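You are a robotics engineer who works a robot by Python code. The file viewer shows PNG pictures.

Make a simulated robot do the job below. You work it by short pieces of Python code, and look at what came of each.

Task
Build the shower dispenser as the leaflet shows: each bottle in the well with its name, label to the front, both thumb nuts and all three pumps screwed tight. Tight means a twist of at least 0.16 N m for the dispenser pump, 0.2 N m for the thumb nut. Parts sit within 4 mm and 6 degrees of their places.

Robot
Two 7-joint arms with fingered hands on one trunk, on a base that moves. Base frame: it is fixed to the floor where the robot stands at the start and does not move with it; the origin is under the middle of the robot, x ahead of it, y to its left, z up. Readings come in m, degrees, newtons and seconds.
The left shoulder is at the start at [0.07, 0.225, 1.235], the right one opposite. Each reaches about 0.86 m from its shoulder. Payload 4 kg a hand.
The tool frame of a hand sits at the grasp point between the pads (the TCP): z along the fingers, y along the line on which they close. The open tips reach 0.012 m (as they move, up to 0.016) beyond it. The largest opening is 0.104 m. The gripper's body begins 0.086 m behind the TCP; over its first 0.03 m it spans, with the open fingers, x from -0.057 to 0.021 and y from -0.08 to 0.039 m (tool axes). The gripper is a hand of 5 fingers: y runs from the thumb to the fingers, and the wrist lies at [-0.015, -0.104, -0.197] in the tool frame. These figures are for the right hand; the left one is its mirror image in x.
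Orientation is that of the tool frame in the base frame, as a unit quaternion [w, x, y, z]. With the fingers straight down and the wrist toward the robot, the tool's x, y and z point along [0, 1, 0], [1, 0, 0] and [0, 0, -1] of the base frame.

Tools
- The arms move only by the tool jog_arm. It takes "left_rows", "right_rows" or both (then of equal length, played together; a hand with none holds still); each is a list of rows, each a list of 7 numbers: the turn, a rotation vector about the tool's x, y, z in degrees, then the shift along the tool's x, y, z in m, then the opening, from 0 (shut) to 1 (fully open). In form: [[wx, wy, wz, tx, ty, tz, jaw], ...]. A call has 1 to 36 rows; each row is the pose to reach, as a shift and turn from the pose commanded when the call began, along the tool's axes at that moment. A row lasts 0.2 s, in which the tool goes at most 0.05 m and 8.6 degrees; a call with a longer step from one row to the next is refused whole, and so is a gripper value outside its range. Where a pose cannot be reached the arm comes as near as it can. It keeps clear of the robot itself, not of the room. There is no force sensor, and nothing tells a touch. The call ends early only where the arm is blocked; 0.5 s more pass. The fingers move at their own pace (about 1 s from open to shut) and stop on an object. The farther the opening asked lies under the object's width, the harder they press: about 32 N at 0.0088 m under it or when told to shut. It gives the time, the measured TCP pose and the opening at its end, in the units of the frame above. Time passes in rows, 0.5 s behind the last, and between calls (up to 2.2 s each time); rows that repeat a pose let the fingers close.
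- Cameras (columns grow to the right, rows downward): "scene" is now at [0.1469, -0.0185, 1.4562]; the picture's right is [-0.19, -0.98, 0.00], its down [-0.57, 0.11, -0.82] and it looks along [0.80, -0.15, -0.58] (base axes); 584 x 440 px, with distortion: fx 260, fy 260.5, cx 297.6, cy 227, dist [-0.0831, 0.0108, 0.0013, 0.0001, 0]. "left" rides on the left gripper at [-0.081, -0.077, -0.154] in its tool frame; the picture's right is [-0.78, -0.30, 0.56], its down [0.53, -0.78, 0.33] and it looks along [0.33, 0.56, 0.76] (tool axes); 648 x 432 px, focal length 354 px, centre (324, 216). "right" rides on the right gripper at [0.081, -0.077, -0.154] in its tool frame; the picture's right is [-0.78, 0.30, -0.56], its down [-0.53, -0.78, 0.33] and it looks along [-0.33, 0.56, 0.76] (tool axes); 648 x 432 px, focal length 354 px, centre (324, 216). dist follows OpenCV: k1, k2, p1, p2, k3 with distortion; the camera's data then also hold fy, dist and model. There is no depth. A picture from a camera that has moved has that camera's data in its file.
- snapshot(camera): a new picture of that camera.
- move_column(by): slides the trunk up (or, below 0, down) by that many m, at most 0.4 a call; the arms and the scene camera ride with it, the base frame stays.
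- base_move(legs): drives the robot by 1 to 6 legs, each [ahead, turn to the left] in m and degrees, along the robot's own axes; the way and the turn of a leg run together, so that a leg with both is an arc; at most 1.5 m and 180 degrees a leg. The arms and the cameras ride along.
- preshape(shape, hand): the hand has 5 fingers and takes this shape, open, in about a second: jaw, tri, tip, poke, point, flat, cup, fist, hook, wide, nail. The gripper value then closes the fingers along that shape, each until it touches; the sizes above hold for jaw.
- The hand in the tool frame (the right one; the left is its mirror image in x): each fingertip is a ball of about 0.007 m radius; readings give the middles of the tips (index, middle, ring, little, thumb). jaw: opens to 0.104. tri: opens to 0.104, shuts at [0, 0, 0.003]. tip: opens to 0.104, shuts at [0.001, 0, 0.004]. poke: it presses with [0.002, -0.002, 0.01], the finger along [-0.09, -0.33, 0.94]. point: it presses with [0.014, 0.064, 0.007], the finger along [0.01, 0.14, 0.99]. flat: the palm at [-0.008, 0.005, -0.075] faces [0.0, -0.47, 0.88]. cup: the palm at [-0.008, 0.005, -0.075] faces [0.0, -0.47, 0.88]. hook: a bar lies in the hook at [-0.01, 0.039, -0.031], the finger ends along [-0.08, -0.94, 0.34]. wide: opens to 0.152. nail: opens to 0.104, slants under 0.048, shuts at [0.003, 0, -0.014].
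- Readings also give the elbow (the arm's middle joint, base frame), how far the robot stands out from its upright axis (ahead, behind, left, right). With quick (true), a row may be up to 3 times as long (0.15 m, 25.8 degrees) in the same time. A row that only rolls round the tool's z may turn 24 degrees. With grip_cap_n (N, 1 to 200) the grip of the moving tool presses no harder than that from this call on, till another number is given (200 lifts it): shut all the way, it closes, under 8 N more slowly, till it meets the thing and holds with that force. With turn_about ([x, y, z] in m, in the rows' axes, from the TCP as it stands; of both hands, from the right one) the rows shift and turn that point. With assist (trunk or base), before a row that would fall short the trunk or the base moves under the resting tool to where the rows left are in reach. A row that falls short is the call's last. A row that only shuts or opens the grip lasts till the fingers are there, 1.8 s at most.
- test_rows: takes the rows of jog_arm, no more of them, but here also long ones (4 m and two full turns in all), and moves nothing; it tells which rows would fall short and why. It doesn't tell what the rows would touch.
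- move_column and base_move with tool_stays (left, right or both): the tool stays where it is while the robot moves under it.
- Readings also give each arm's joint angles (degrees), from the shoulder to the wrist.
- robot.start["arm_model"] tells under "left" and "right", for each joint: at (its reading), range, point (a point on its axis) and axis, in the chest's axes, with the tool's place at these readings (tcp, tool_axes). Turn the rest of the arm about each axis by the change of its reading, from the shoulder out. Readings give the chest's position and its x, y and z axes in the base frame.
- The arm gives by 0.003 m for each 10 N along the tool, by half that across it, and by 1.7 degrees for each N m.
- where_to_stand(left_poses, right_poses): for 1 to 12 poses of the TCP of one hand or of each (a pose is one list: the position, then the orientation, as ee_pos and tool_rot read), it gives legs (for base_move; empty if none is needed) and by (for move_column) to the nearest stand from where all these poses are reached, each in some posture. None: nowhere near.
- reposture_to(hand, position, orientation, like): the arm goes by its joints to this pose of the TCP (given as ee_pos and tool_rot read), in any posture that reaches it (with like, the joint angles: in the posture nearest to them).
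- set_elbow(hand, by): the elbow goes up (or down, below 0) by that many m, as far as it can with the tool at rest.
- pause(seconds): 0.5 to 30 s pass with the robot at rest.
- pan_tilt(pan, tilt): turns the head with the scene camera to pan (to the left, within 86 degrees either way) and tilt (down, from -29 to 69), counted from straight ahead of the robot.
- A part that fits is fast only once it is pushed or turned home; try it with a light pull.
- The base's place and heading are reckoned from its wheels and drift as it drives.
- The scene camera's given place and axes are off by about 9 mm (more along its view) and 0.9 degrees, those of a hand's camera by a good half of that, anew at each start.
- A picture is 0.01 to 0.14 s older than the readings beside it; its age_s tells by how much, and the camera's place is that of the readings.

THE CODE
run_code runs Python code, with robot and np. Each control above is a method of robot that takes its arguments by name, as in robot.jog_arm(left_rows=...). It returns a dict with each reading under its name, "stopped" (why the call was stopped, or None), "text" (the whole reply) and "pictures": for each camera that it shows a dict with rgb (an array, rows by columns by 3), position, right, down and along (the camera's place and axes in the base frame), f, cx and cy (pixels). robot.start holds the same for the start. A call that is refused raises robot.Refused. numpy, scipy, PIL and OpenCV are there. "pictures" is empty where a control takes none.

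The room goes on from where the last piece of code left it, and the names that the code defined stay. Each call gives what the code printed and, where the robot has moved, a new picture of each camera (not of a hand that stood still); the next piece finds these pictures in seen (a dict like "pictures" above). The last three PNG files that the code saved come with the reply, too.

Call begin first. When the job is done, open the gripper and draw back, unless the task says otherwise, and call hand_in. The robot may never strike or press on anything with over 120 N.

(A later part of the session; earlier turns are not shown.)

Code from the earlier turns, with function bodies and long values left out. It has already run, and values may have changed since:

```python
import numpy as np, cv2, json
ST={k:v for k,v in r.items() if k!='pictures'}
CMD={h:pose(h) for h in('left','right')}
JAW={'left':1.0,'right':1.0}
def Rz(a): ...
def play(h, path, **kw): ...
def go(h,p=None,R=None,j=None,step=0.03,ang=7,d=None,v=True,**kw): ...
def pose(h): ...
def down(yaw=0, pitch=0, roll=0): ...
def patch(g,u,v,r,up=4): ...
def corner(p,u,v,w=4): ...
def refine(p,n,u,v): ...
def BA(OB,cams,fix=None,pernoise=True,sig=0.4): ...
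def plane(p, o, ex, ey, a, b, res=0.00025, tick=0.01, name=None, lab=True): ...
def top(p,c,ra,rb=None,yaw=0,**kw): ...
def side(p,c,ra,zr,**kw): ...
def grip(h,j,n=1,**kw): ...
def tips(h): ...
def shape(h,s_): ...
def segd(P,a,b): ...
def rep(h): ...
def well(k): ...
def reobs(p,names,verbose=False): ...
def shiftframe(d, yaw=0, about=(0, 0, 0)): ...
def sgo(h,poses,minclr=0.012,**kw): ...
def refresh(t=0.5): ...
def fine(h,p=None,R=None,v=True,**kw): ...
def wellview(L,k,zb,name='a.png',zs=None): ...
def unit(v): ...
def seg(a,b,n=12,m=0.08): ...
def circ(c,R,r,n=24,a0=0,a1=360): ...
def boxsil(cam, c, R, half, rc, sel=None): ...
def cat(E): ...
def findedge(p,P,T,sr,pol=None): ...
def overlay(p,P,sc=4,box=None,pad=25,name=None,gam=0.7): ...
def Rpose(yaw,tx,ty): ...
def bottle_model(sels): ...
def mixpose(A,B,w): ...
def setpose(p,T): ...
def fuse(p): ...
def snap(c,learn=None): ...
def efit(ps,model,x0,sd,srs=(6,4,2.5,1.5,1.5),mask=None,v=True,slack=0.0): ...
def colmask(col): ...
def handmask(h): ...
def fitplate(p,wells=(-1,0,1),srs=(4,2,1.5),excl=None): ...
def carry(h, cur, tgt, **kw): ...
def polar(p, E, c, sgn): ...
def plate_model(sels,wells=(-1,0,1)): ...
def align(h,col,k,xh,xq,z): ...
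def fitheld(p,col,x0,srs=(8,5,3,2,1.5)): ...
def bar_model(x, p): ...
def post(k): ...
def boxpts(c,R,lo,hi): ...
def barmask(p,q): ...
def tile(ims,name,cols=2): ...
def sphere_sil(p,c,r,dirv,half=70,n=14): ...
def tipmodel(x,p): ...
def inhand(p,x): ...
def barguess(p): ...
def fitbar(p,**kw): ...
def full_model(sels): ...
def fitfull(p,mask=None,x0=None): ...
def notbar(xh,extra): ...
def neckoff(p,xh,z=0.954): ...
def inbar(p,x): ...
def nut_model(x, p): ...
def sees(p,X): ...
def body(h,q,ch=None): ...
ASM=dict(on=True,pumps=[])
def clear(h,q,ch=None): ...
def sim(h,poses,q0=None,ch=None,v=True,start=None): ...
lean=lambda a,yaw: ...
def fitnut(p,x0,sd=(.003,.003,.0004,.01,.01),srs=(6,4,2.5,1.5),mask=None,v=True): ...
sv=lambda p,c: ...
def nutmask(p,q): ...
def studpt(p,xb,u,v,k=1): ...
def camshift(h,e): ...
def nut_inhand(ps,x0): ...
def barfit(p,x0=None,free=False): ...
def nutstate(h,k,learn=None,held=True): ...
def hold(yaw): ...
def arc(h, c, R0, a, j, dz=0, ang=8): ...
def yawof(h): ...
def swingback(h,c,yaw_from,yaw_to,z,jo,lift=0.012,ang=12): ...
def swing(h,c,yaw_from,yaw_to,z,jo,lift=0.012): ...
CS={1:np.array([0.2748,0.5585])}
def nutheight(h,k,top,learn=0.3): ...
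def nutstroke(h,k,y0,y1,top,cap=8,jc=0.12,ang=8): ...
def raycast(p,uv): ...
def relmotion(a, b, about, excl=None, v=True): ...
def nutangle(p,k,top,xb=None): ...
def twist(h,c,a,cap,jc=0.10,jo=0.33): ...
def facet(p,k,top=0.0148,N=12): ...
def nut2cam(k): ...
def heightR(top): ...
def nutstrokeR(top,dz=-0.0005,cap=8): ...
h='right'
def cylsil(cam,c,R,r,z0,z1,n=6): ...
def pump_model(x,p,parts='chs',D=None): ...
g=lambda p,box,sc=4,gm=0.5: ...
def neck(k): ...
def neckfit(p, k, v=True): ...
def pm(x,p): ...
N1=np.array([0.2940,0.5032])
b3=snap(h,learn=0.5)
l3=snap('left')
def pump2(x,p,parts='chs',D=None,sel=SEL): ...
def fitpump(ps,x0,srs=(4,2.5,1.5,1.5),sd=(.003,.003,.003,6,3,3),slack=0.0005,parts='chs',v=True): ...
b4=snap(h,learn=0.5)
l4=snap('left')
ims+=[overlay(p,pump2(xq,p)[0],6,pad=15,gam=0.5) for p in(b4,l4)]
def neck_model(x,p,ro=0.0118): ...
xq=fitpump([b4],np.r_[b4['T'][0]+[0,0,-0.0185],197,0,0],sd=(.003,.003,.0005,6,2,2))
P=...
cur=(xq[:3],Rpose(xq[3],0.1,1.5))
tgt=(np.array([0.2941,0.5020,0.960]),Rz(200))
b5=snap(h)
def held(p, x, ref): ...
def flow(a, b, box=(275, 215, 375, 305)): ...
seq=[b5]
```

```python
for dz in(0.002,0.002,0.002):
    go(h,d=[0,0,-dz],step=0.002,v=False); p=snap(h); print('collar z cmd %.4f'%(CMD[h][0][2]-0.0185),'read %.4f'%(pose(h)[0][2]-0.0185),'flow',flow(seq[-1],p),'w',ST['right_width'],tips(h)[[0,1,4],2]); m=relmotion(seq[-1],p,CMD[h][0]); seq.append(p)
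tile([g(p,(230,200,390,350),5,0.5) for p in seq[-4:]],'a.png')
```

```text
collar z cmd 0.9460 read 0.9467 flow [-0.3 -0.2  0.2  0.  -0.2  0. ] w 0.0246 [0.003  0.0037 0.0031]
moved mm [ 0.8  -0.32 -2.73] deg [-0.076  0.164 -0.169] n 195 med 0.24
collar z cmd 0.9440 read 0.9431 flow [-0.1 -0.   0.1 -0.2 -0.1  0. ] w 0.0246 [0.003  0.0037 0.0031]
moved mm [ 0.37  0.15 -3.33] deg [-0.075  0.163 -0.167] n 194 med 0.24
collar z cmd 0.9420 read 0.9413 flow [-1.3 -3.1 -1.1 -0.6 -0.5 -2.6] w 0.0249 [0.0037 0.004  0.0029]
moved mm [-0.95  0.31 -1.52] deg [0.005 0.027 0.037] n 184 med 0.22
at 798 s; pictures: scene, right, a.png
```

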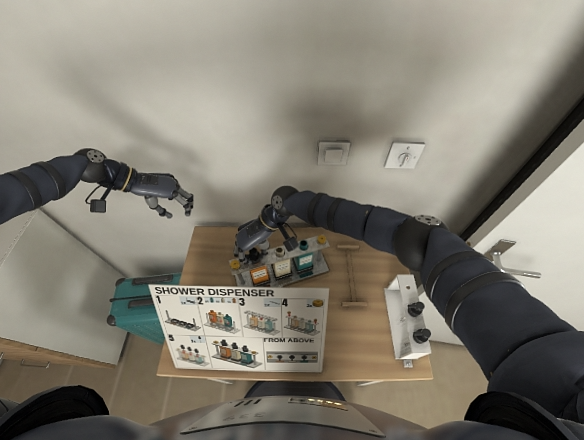

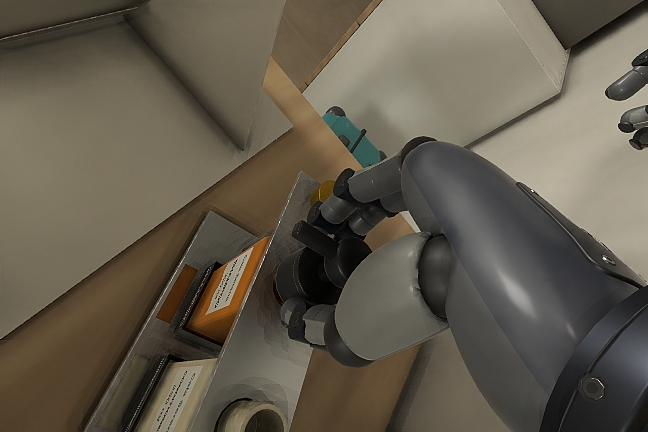

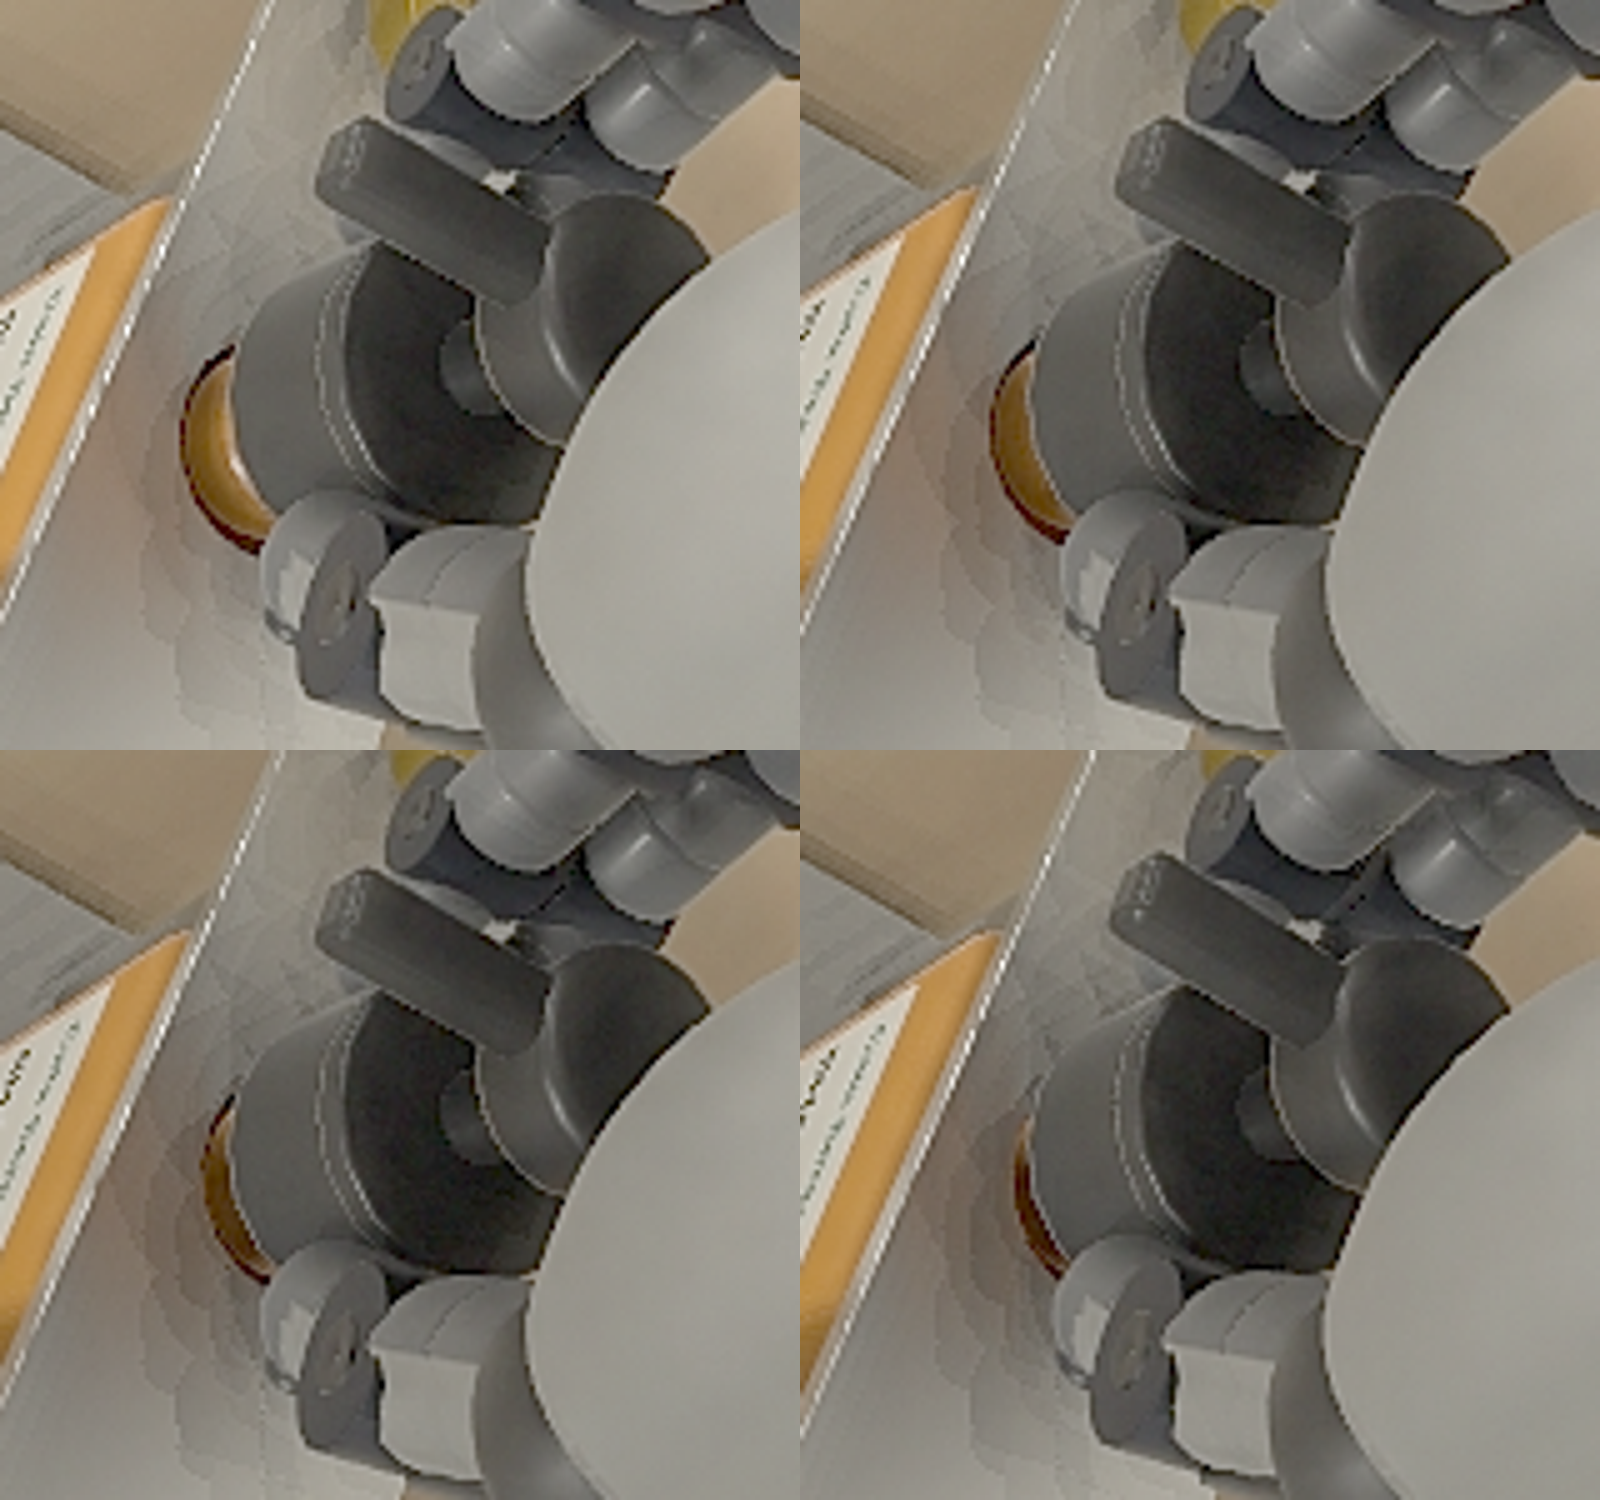

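```python
for dz in(0.0015,):
    go(h,d=[0,0,-dz],step=0.002,v=False); p=snap(h); print('collar z cmd %.4f'%(CMD[h][0][2]-0.0185),'read %.4f'%(pose(h)[0][2]-0.0185),'flow',flow(seq[-1],p),'w',ST['right_width'],tips(h)[[0,1,4],2]); m=relmotion(seq[-1],p,CMD[h][0]); seq.append(p)
for p in seq[-3:]:
    x=fitpump([p],np.r_[p['T'][0]+[0,0,-0.0185],199,0,0],sd=(.003,.003,.0005,6,2,2))
tile([g(p,(230,200,390,350),5,0.5) for p in seq[-2:]]+[g(snap('left'),(380,30,540,180),5,0.5)],'a.png')
```

```text
collar z cmd 0.9405 read 0.9410 flow [ 1.6  0.2  0.5 -0.4  1.   2.7] w 0.0248 [0.0037 0.004  0.0029]
moved mm [ 0.68  0.45 -0.48] deg [ 0.006 -0.009 -0.113] n 209 med 0.21
fit [  0.2948   0.502    0.9435 202.2809  -0.4727   0.151 ] inl 47/114 
fit [  0.2949   0.5024   0.9418 199.8466  -0.1172  -1.105 ] inl 49/114 
fit [  0.2946   0.5026   0.9415 199.7502  -0.5522  -0.5994] inl 52/114
at 799 s; pictures: scene, a.png
```

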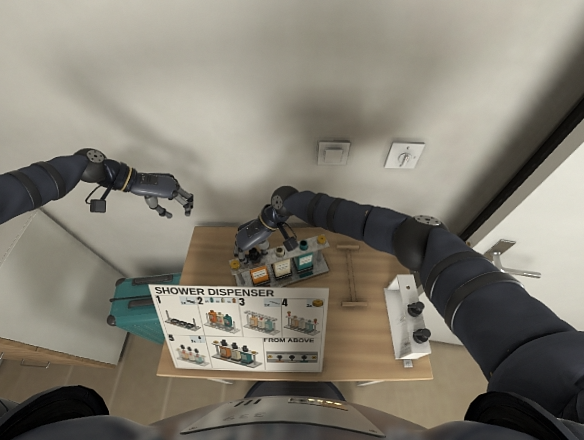

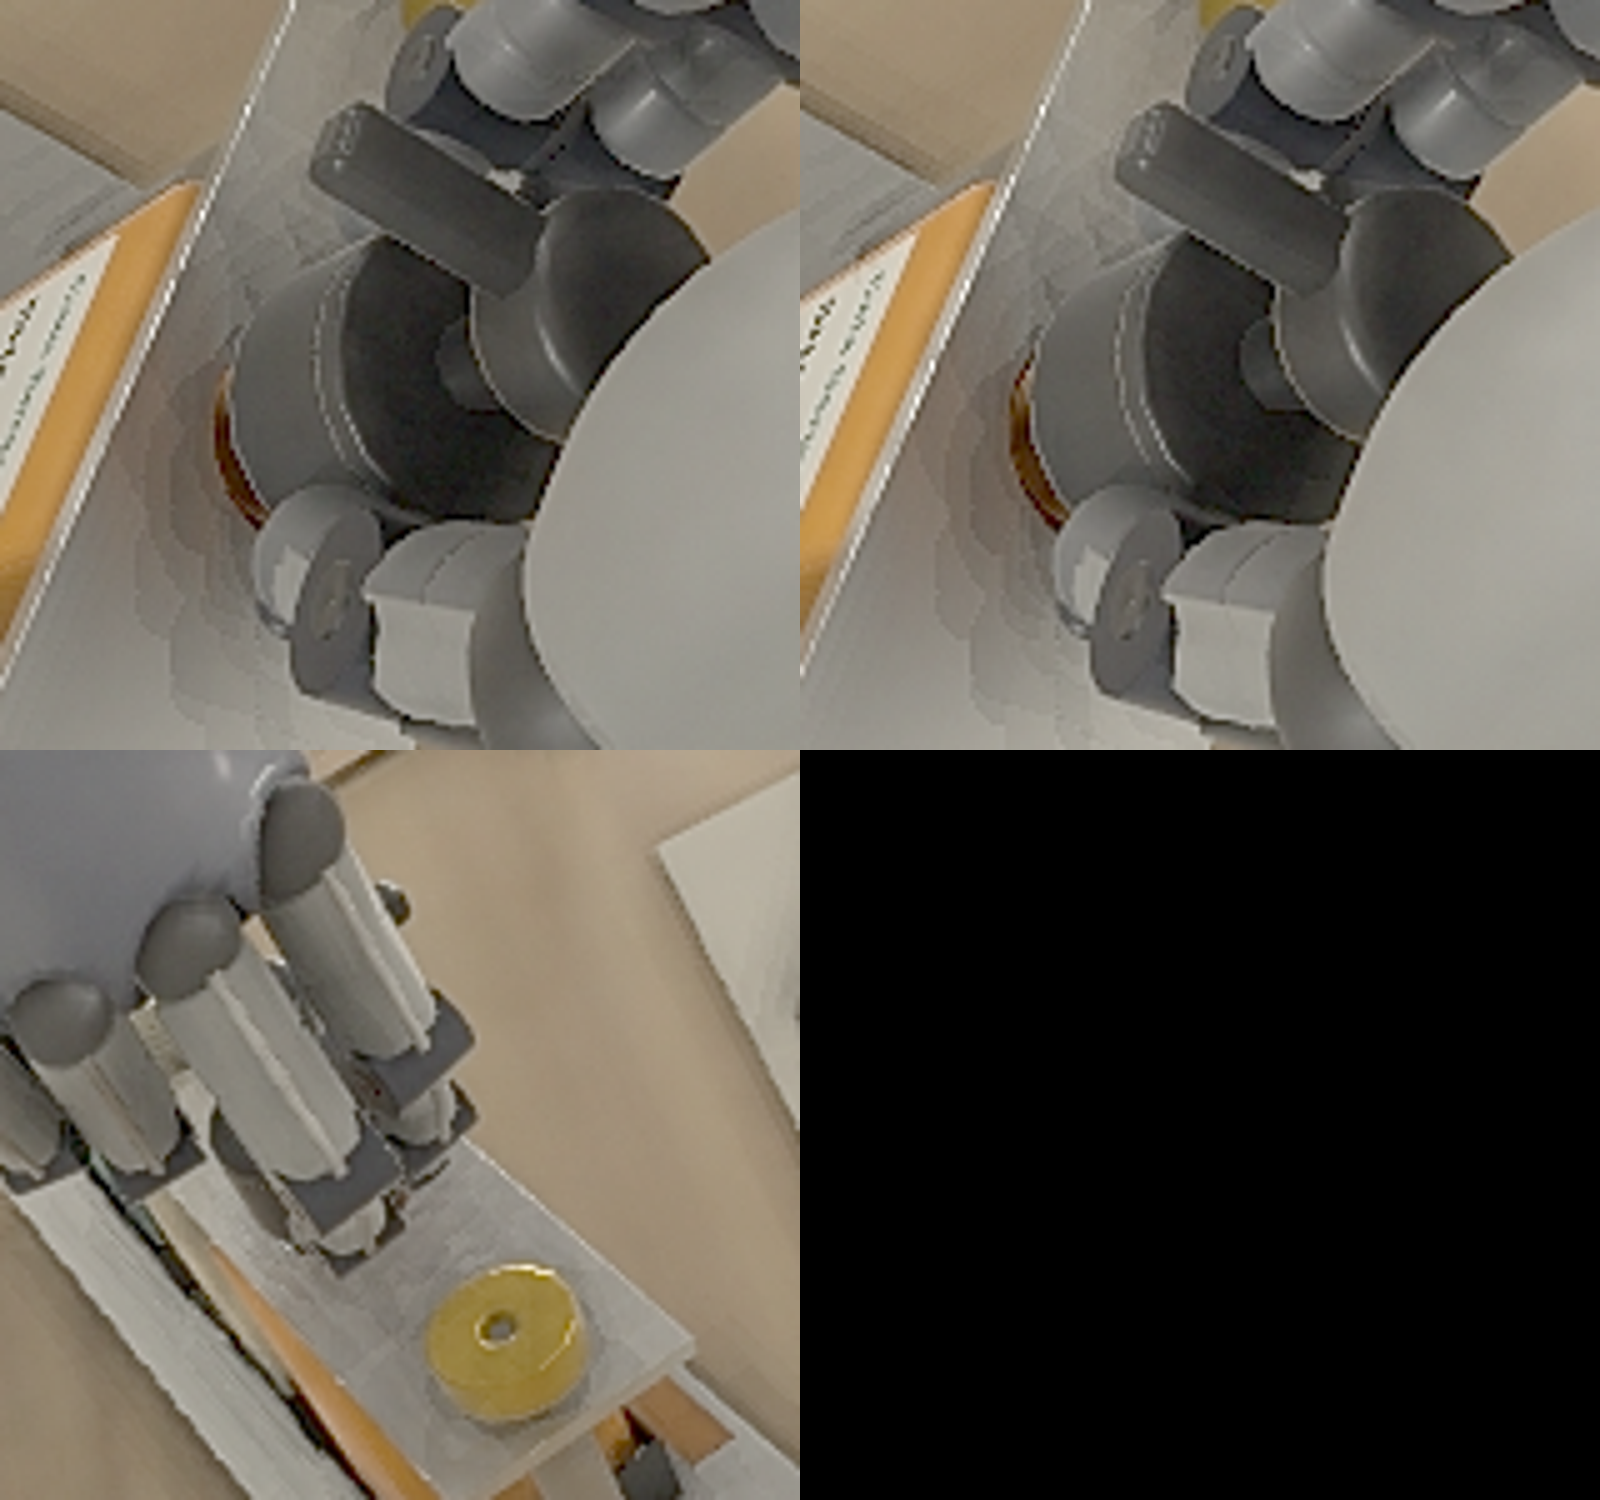

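```python
yawof=lambda R: np.degrees(np.arctan2(R[1,1],R[0,1]))
print('yaw',yawof(CMD[h][1]),CMD[h][0])
N1=np.array([0.2945,0.5024])
seq=[seq[-1]]; LS=[]
for i in range(3):
    play(h,arc(h,N1,CMD[h][1],-40,JAW[h],dz=-0.0003,ang=5)); rep(h)
    p=snap(h); l=snap('left'); LS.append(l); y=yawof(p['T'][1]); print('yaw',y,'flow',flow(seq[0],p)); seq.append(p)
    x=fitpump([p],np.r_[p['T'][0]+[0,0,-0.018],y+92,0,0],sd=(.003,.003,.0005,6,2,2))
tile([g(p,(200,180,390,350),3.3,0.5) for p in seq[1:]]+[g(l,(360,20,550,190),3.3,0.5) for l in LS],'a.png',3)
```

```text
yaw 108.01318716134094 [0.2949 0.5017 0.959 ]
right p [0.2947 0.502  0.9596] err mm [0.4 0.3 0.9] deg [ 0.3 -0.  -0.2] w 0.0249 J [ 59.  10. -97.  76.  56. -35.   9.] elb [0.17 0.12 1.26] clr [ 41. 165. 209.  37.]
yaw 67.8671746937015 flow [-0.3  3.1  0.4 -0.3  0.2 -1.5]
fit [  0.2955   0.5024   0.9416 162.5726   0.3635  -0.5356] inl 51/114 
right p [0.2928 0.5024 0.9591] err mm [-1.1  0.5  0.7] deg [-0.  -0.2 -0. ] w 0.0255 J [ 46.   6. -85.  82.  15. -62.  59.] elb [0.12 0.14 1.2 ] clr [ 38. 169. 252.  37.]
yaw 28.004775464281426 flow [-0.4  2.1  1.3  0.7 -0.3 -5.9]
fit [  0.2931   0.5029   0.9418 122.96    -0.3788   1.004 ] inl 45/114 
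right p [0.2932 0.5028 0.9587] err mm [-0.6  0.4  0.6] deg [ 0.3 -0.1 -0.1] w 0.0256 J [ 44.  -6. -85.  72.   7. -86.  94.] elb [0.11 0.21 1.2 ] clr [ 38. 168. 311.  36.]
yaw -12.152899812397505 flow [-1.3  0.8 13.2 -1.6 -2.2 -2.2]
fit [ 0.2946  0.5028  0.9409 84.8229 -0.0091 -0.0129] inl 47/114
at 805 s; pictures: scene, right, a.png
```

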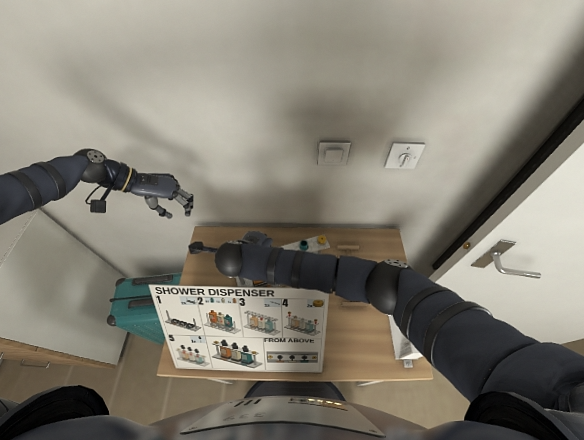

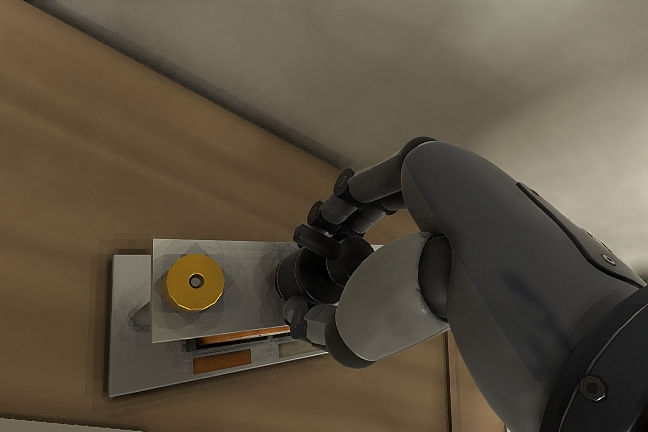

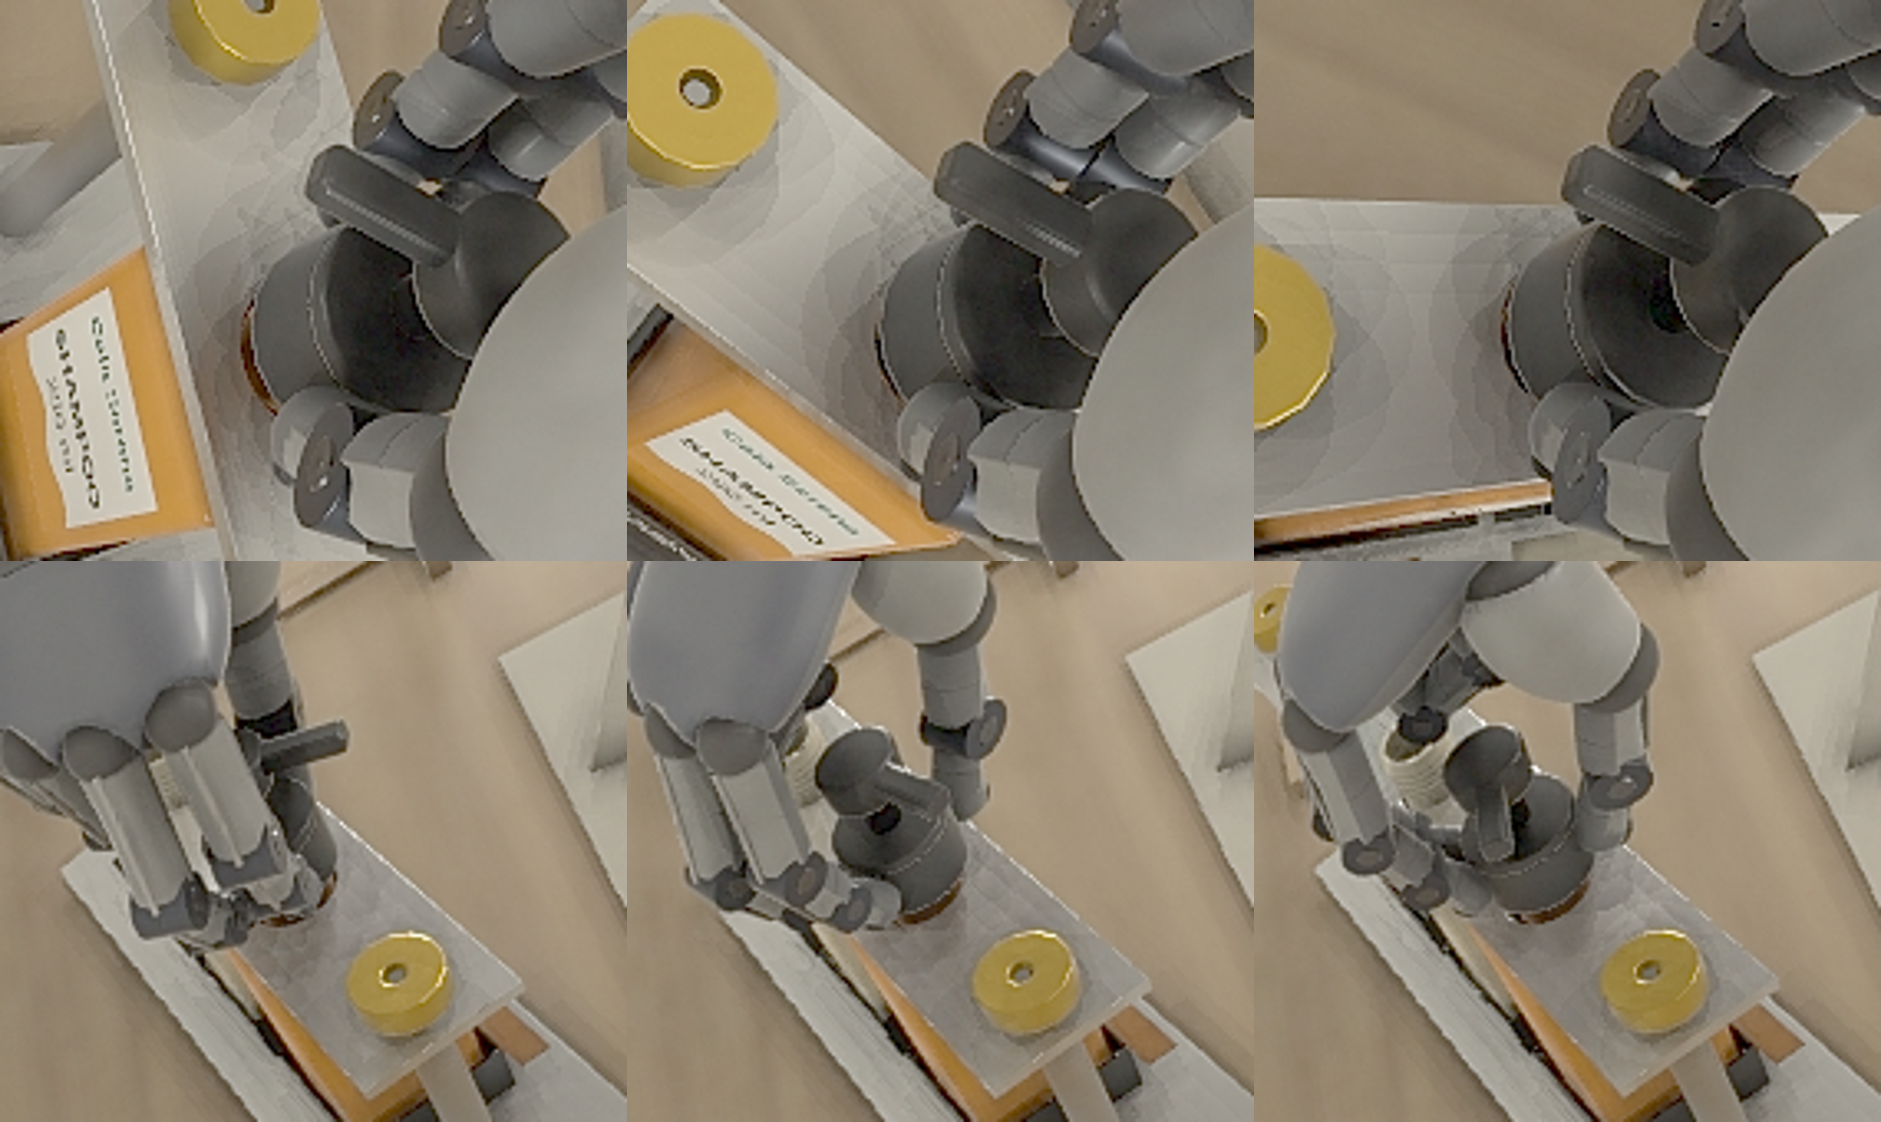

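```python
grip(h,0.42,n=2)
sgo(h,[(np.r_[N1,1.02],down(-12)),(np.r_[N1,1.02],down(45))],step=0.015)
c0=snap(h,learn=0.5); lc0=snap('left')
X0=fitpump([c0,lc0],np.r_[N1,0.941,85,0,0])
tile([overlay(p,pump2(X0,p)[0],7,pad=25,gam=0.5) for p in(c0,lc0)],'a.png')
ASM['pumps']=[]
```

```text
right p [0.2932 0.5013 1.0204] err mm [-1.3 -1.1  0.4] deg [-0.3 -0.  -0.1] w 0.0444 J [ 51.  -4. -85.  82.  14. -94.  94.] elb [0.14 0.2  1.22] clr [ 82. 168. 291.  86.]
right p [0.296  0.5004 1.0192] err mm [ 1.5 -2.  -0.8] deg [ 0.1 -0.2 -0.3] w 0.0444 J [ 60.  11. -93.  90.  34. -54.  48.] elb [0.17 0.11 1.27] clr [ 92. 167. 201.  85.]
fit [ 0.295   0.5036  0.9414 83.0022 -0.8476  0.0492] inl 165/228 slack 0.1
at 810 s; pictures: scene, right, a.png
```

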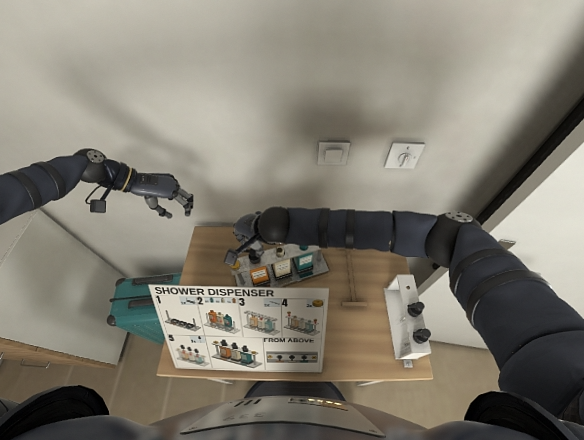

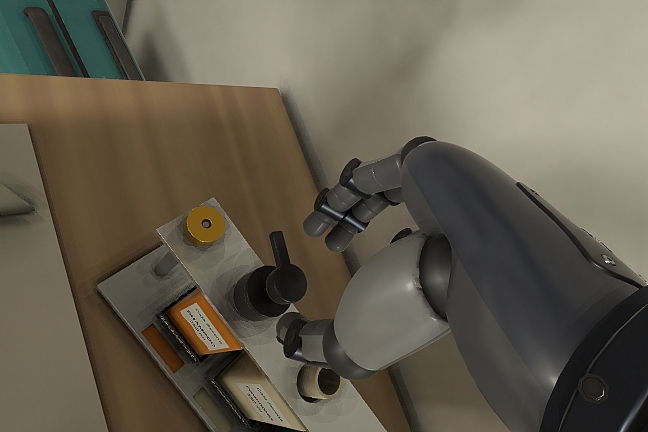

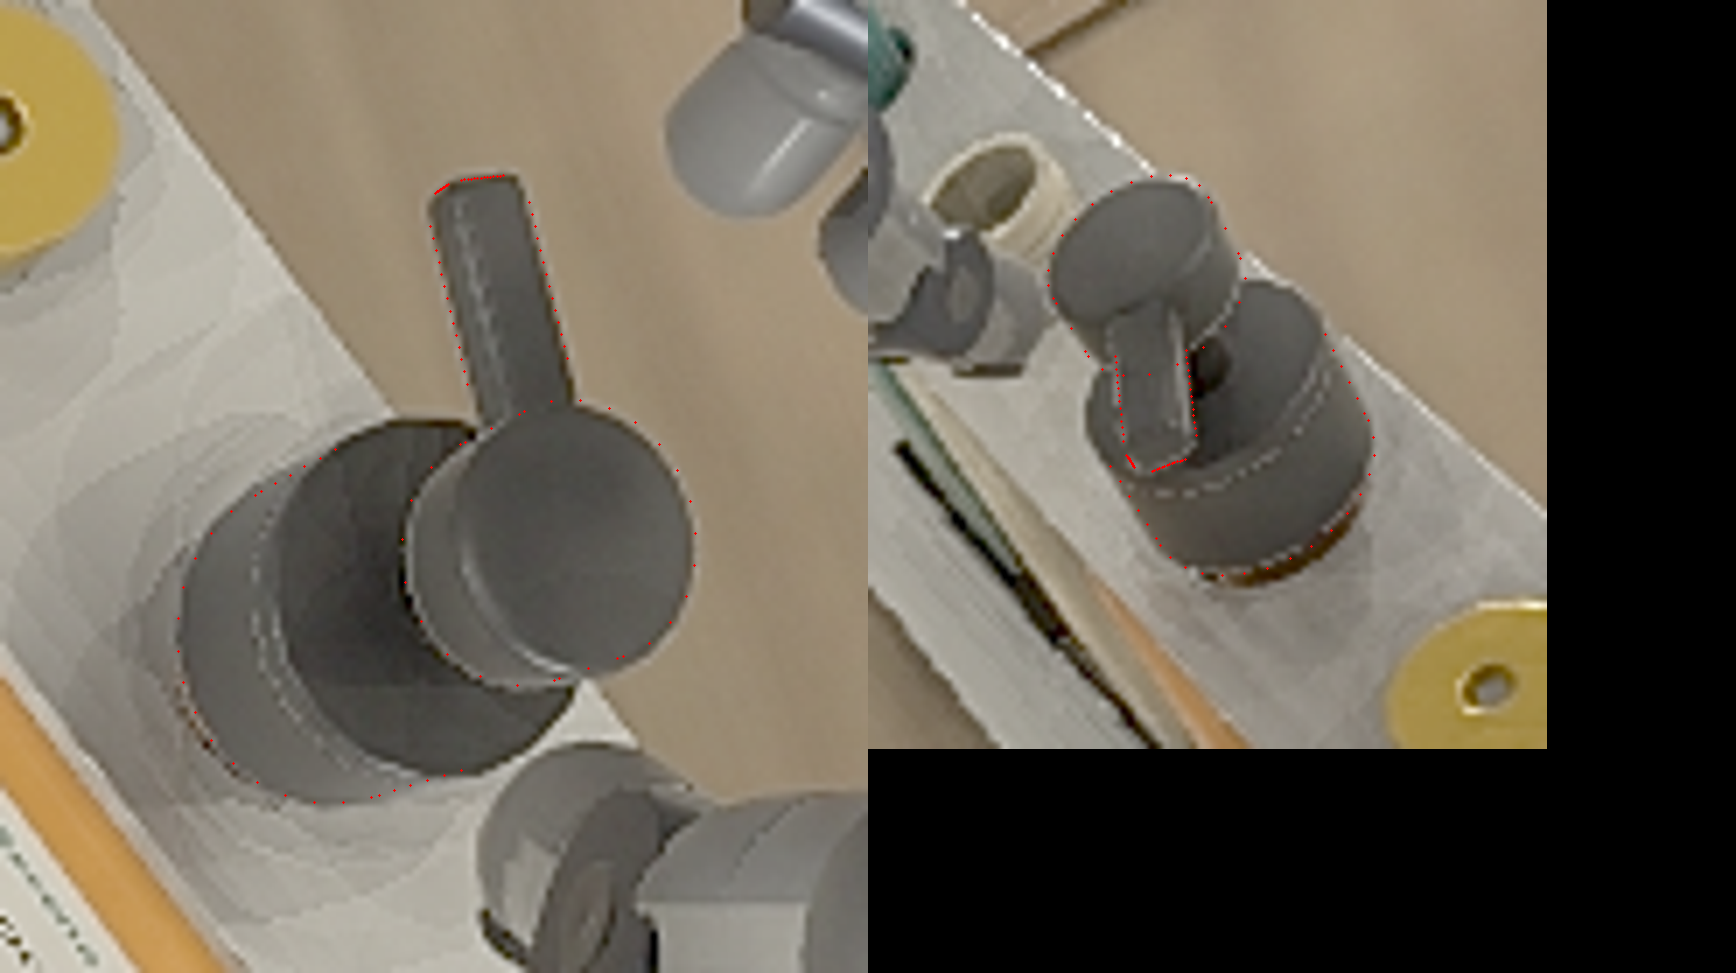

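```python
def stroke(h,c,zc,kind,y0,y1,cap=8,jo=None,lift=True,pitch=0.003,obs='left',ang=6):
    c=np.array(c[:2]); z=zc+(0.0195 if kind=='collar' else 0.0494); jo=jo or (0.52 if kind=='collar' else 0.36); zh=zc+0.075
    pc=lambda y,zz: np.r_[c-0.0007*np.array([np.cos(np.radians(y)),np.sin(np.radians(y))]),zz]
    yc=yawof(CMD[h][1]); grip(h,jo)
    n=max(1,int(np.ceil(abs(y0-yc)/60)))
    sgo(h,[(pc(yc+(y0-yc)*i/n,zh),down(yc+(y0-yc)*i/n)) for i in range(1,n+1)],ang=8,v=False,minclr=0.008)
    p0=snap(h,learn=0.3)
    sgo(h,[(pc(y0,z),down(y0))],step=0.012,v=False,minclr=0.008)
    p1=snap(h); grip(h,0.08,n=3,grip_cap_n=cap); w=ST[h+'_width']; p2=snap(h)
    o=sim(h,[(pc(y0+(y1-y0)*i/3,z),down(y0+(y1-y0)*i/3)) for i in(1,2,3)],v=False)
    assert max(x[1] for x in o)<0.002 and min(x[3].min() for x in o)>0.008
    r=play(h,arc(h,c,CMD[h][1],y1-y0,0.08,dz=pitch*(y1-y0)/360,ang=ang)); p3=snap(h); w2=ST[h+'_width']
    grip(h,jo,n=2); p4=snap(h)
    print(kind,'w',w,w2,end=' '); relmotion(p3,p4,CMD[h][0])
    if lift: go(h,pc(y1,zh),step=0.014,v=False)
    rep(h)
    return p0,p1,p2,p3,p4
def look(x0,obs='left',own=True,sc=5):
    ps=([snap(h)] if own else [])+([snap(obs)] if obs else [])
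    x=fitpump(ps,x0,srs=(6,4,2.5,1.5,1.5),sd=(.002,.002,.002,12,2,2))
    return x,[overlay(p,pump2(x,p)[0],sc,pad=25,gam=0.5) for p in ps],ps
N1=np.array([0.2947,0.5028])
S=stroke(h,N1,0.9414,'collar',38,-25,cap=9,jo=0.56)
X1,ims,ps=look(np.r_[N1,0.941,22,0,0])
tile([g(p,(220,170,410,360),3.3) for p in S[1:4]]+ims,'a.png',3)
```

```text
collar w 0.0257 0.0257 moved mm [-1.1  -0.51  0.38] deg [0.049 0.009 0.097] n 196 med 0.37
right p [0.2945 0.5023 1.0153] err mm [ 0.4 -0.8 -1.1] deg [ 0.1  0.2 -0.1] w 0.0577 J [  51.   -8.  -85.   75.   15. -100.  105.] elb [0.14 0.23 1.23] clr [ 79. 169. 314.  82.]
fit [ 0.2959  0.5039  0.942  21.7728 -0.6475 -0.0409] inl 198/228 slack 0.5
at 822 s; pictures: scene, right, a.png
```

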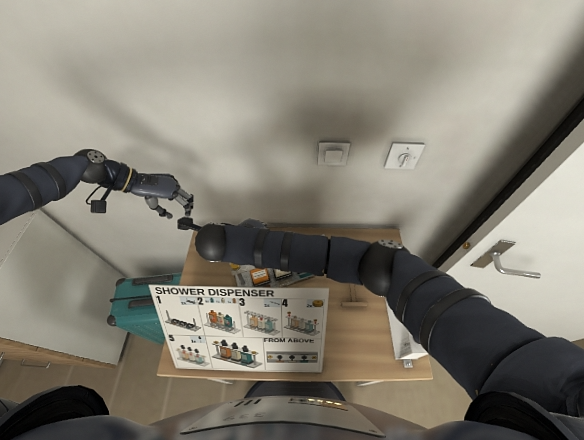

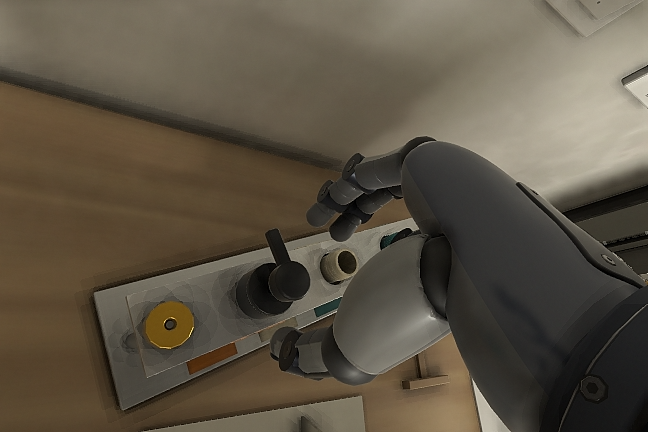

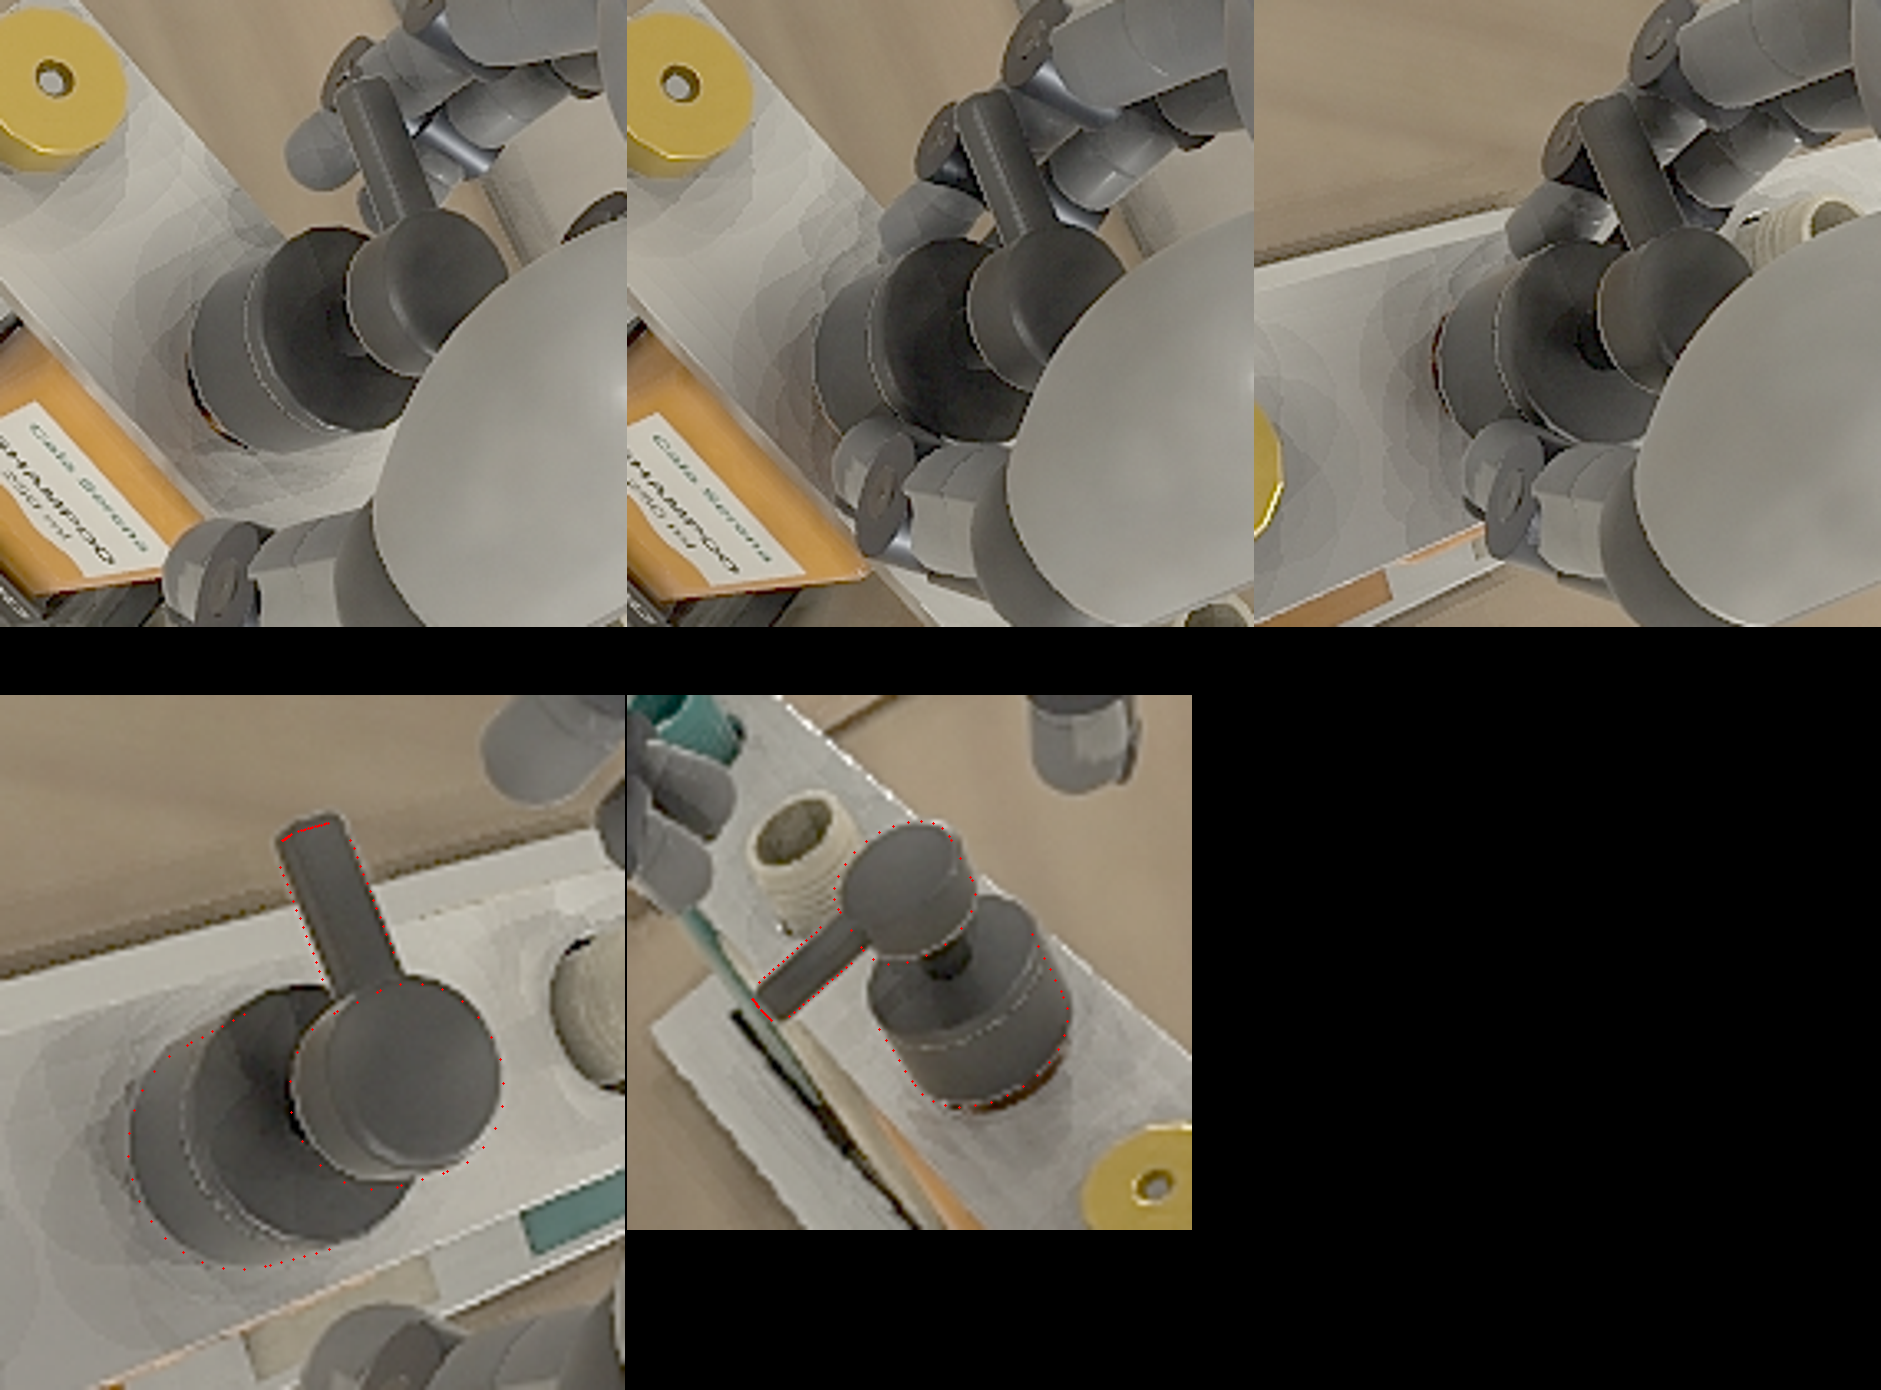

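```python
S=stroke(h,N1,0.941,'head',120,-15,cap=8)
X2,ims,ps=look(np.r_[N1,0.940,247,0,0])
tile([g(p,(220,170,410,360),3.3) for p in S[1:4]]+ims,'a.png',3)
```

```text
head w 0.0152 0.0146 moved mm [-0.22 -0.8   0.09] deg [-0.026 -0.021 -0.977] n 108 med 0.38
right p [0.2923 0.5027 1.0155] err mm [-1.7 -0.3 -0.5] deg [ 0.1  0.2 -0.3] w 0.0362 J [ 53.  -5. -88.  80.  16. -95.  99.] elb [0.15 0.21 1.23] clr [ 78. 169. 295.  81.]
fit [  0.2952   0.504    0.9403 250.8566  -0.4301  -0.28  ] inl 153/228 slack 0.0
at 839 s; pictures: scene, right, a.png
```

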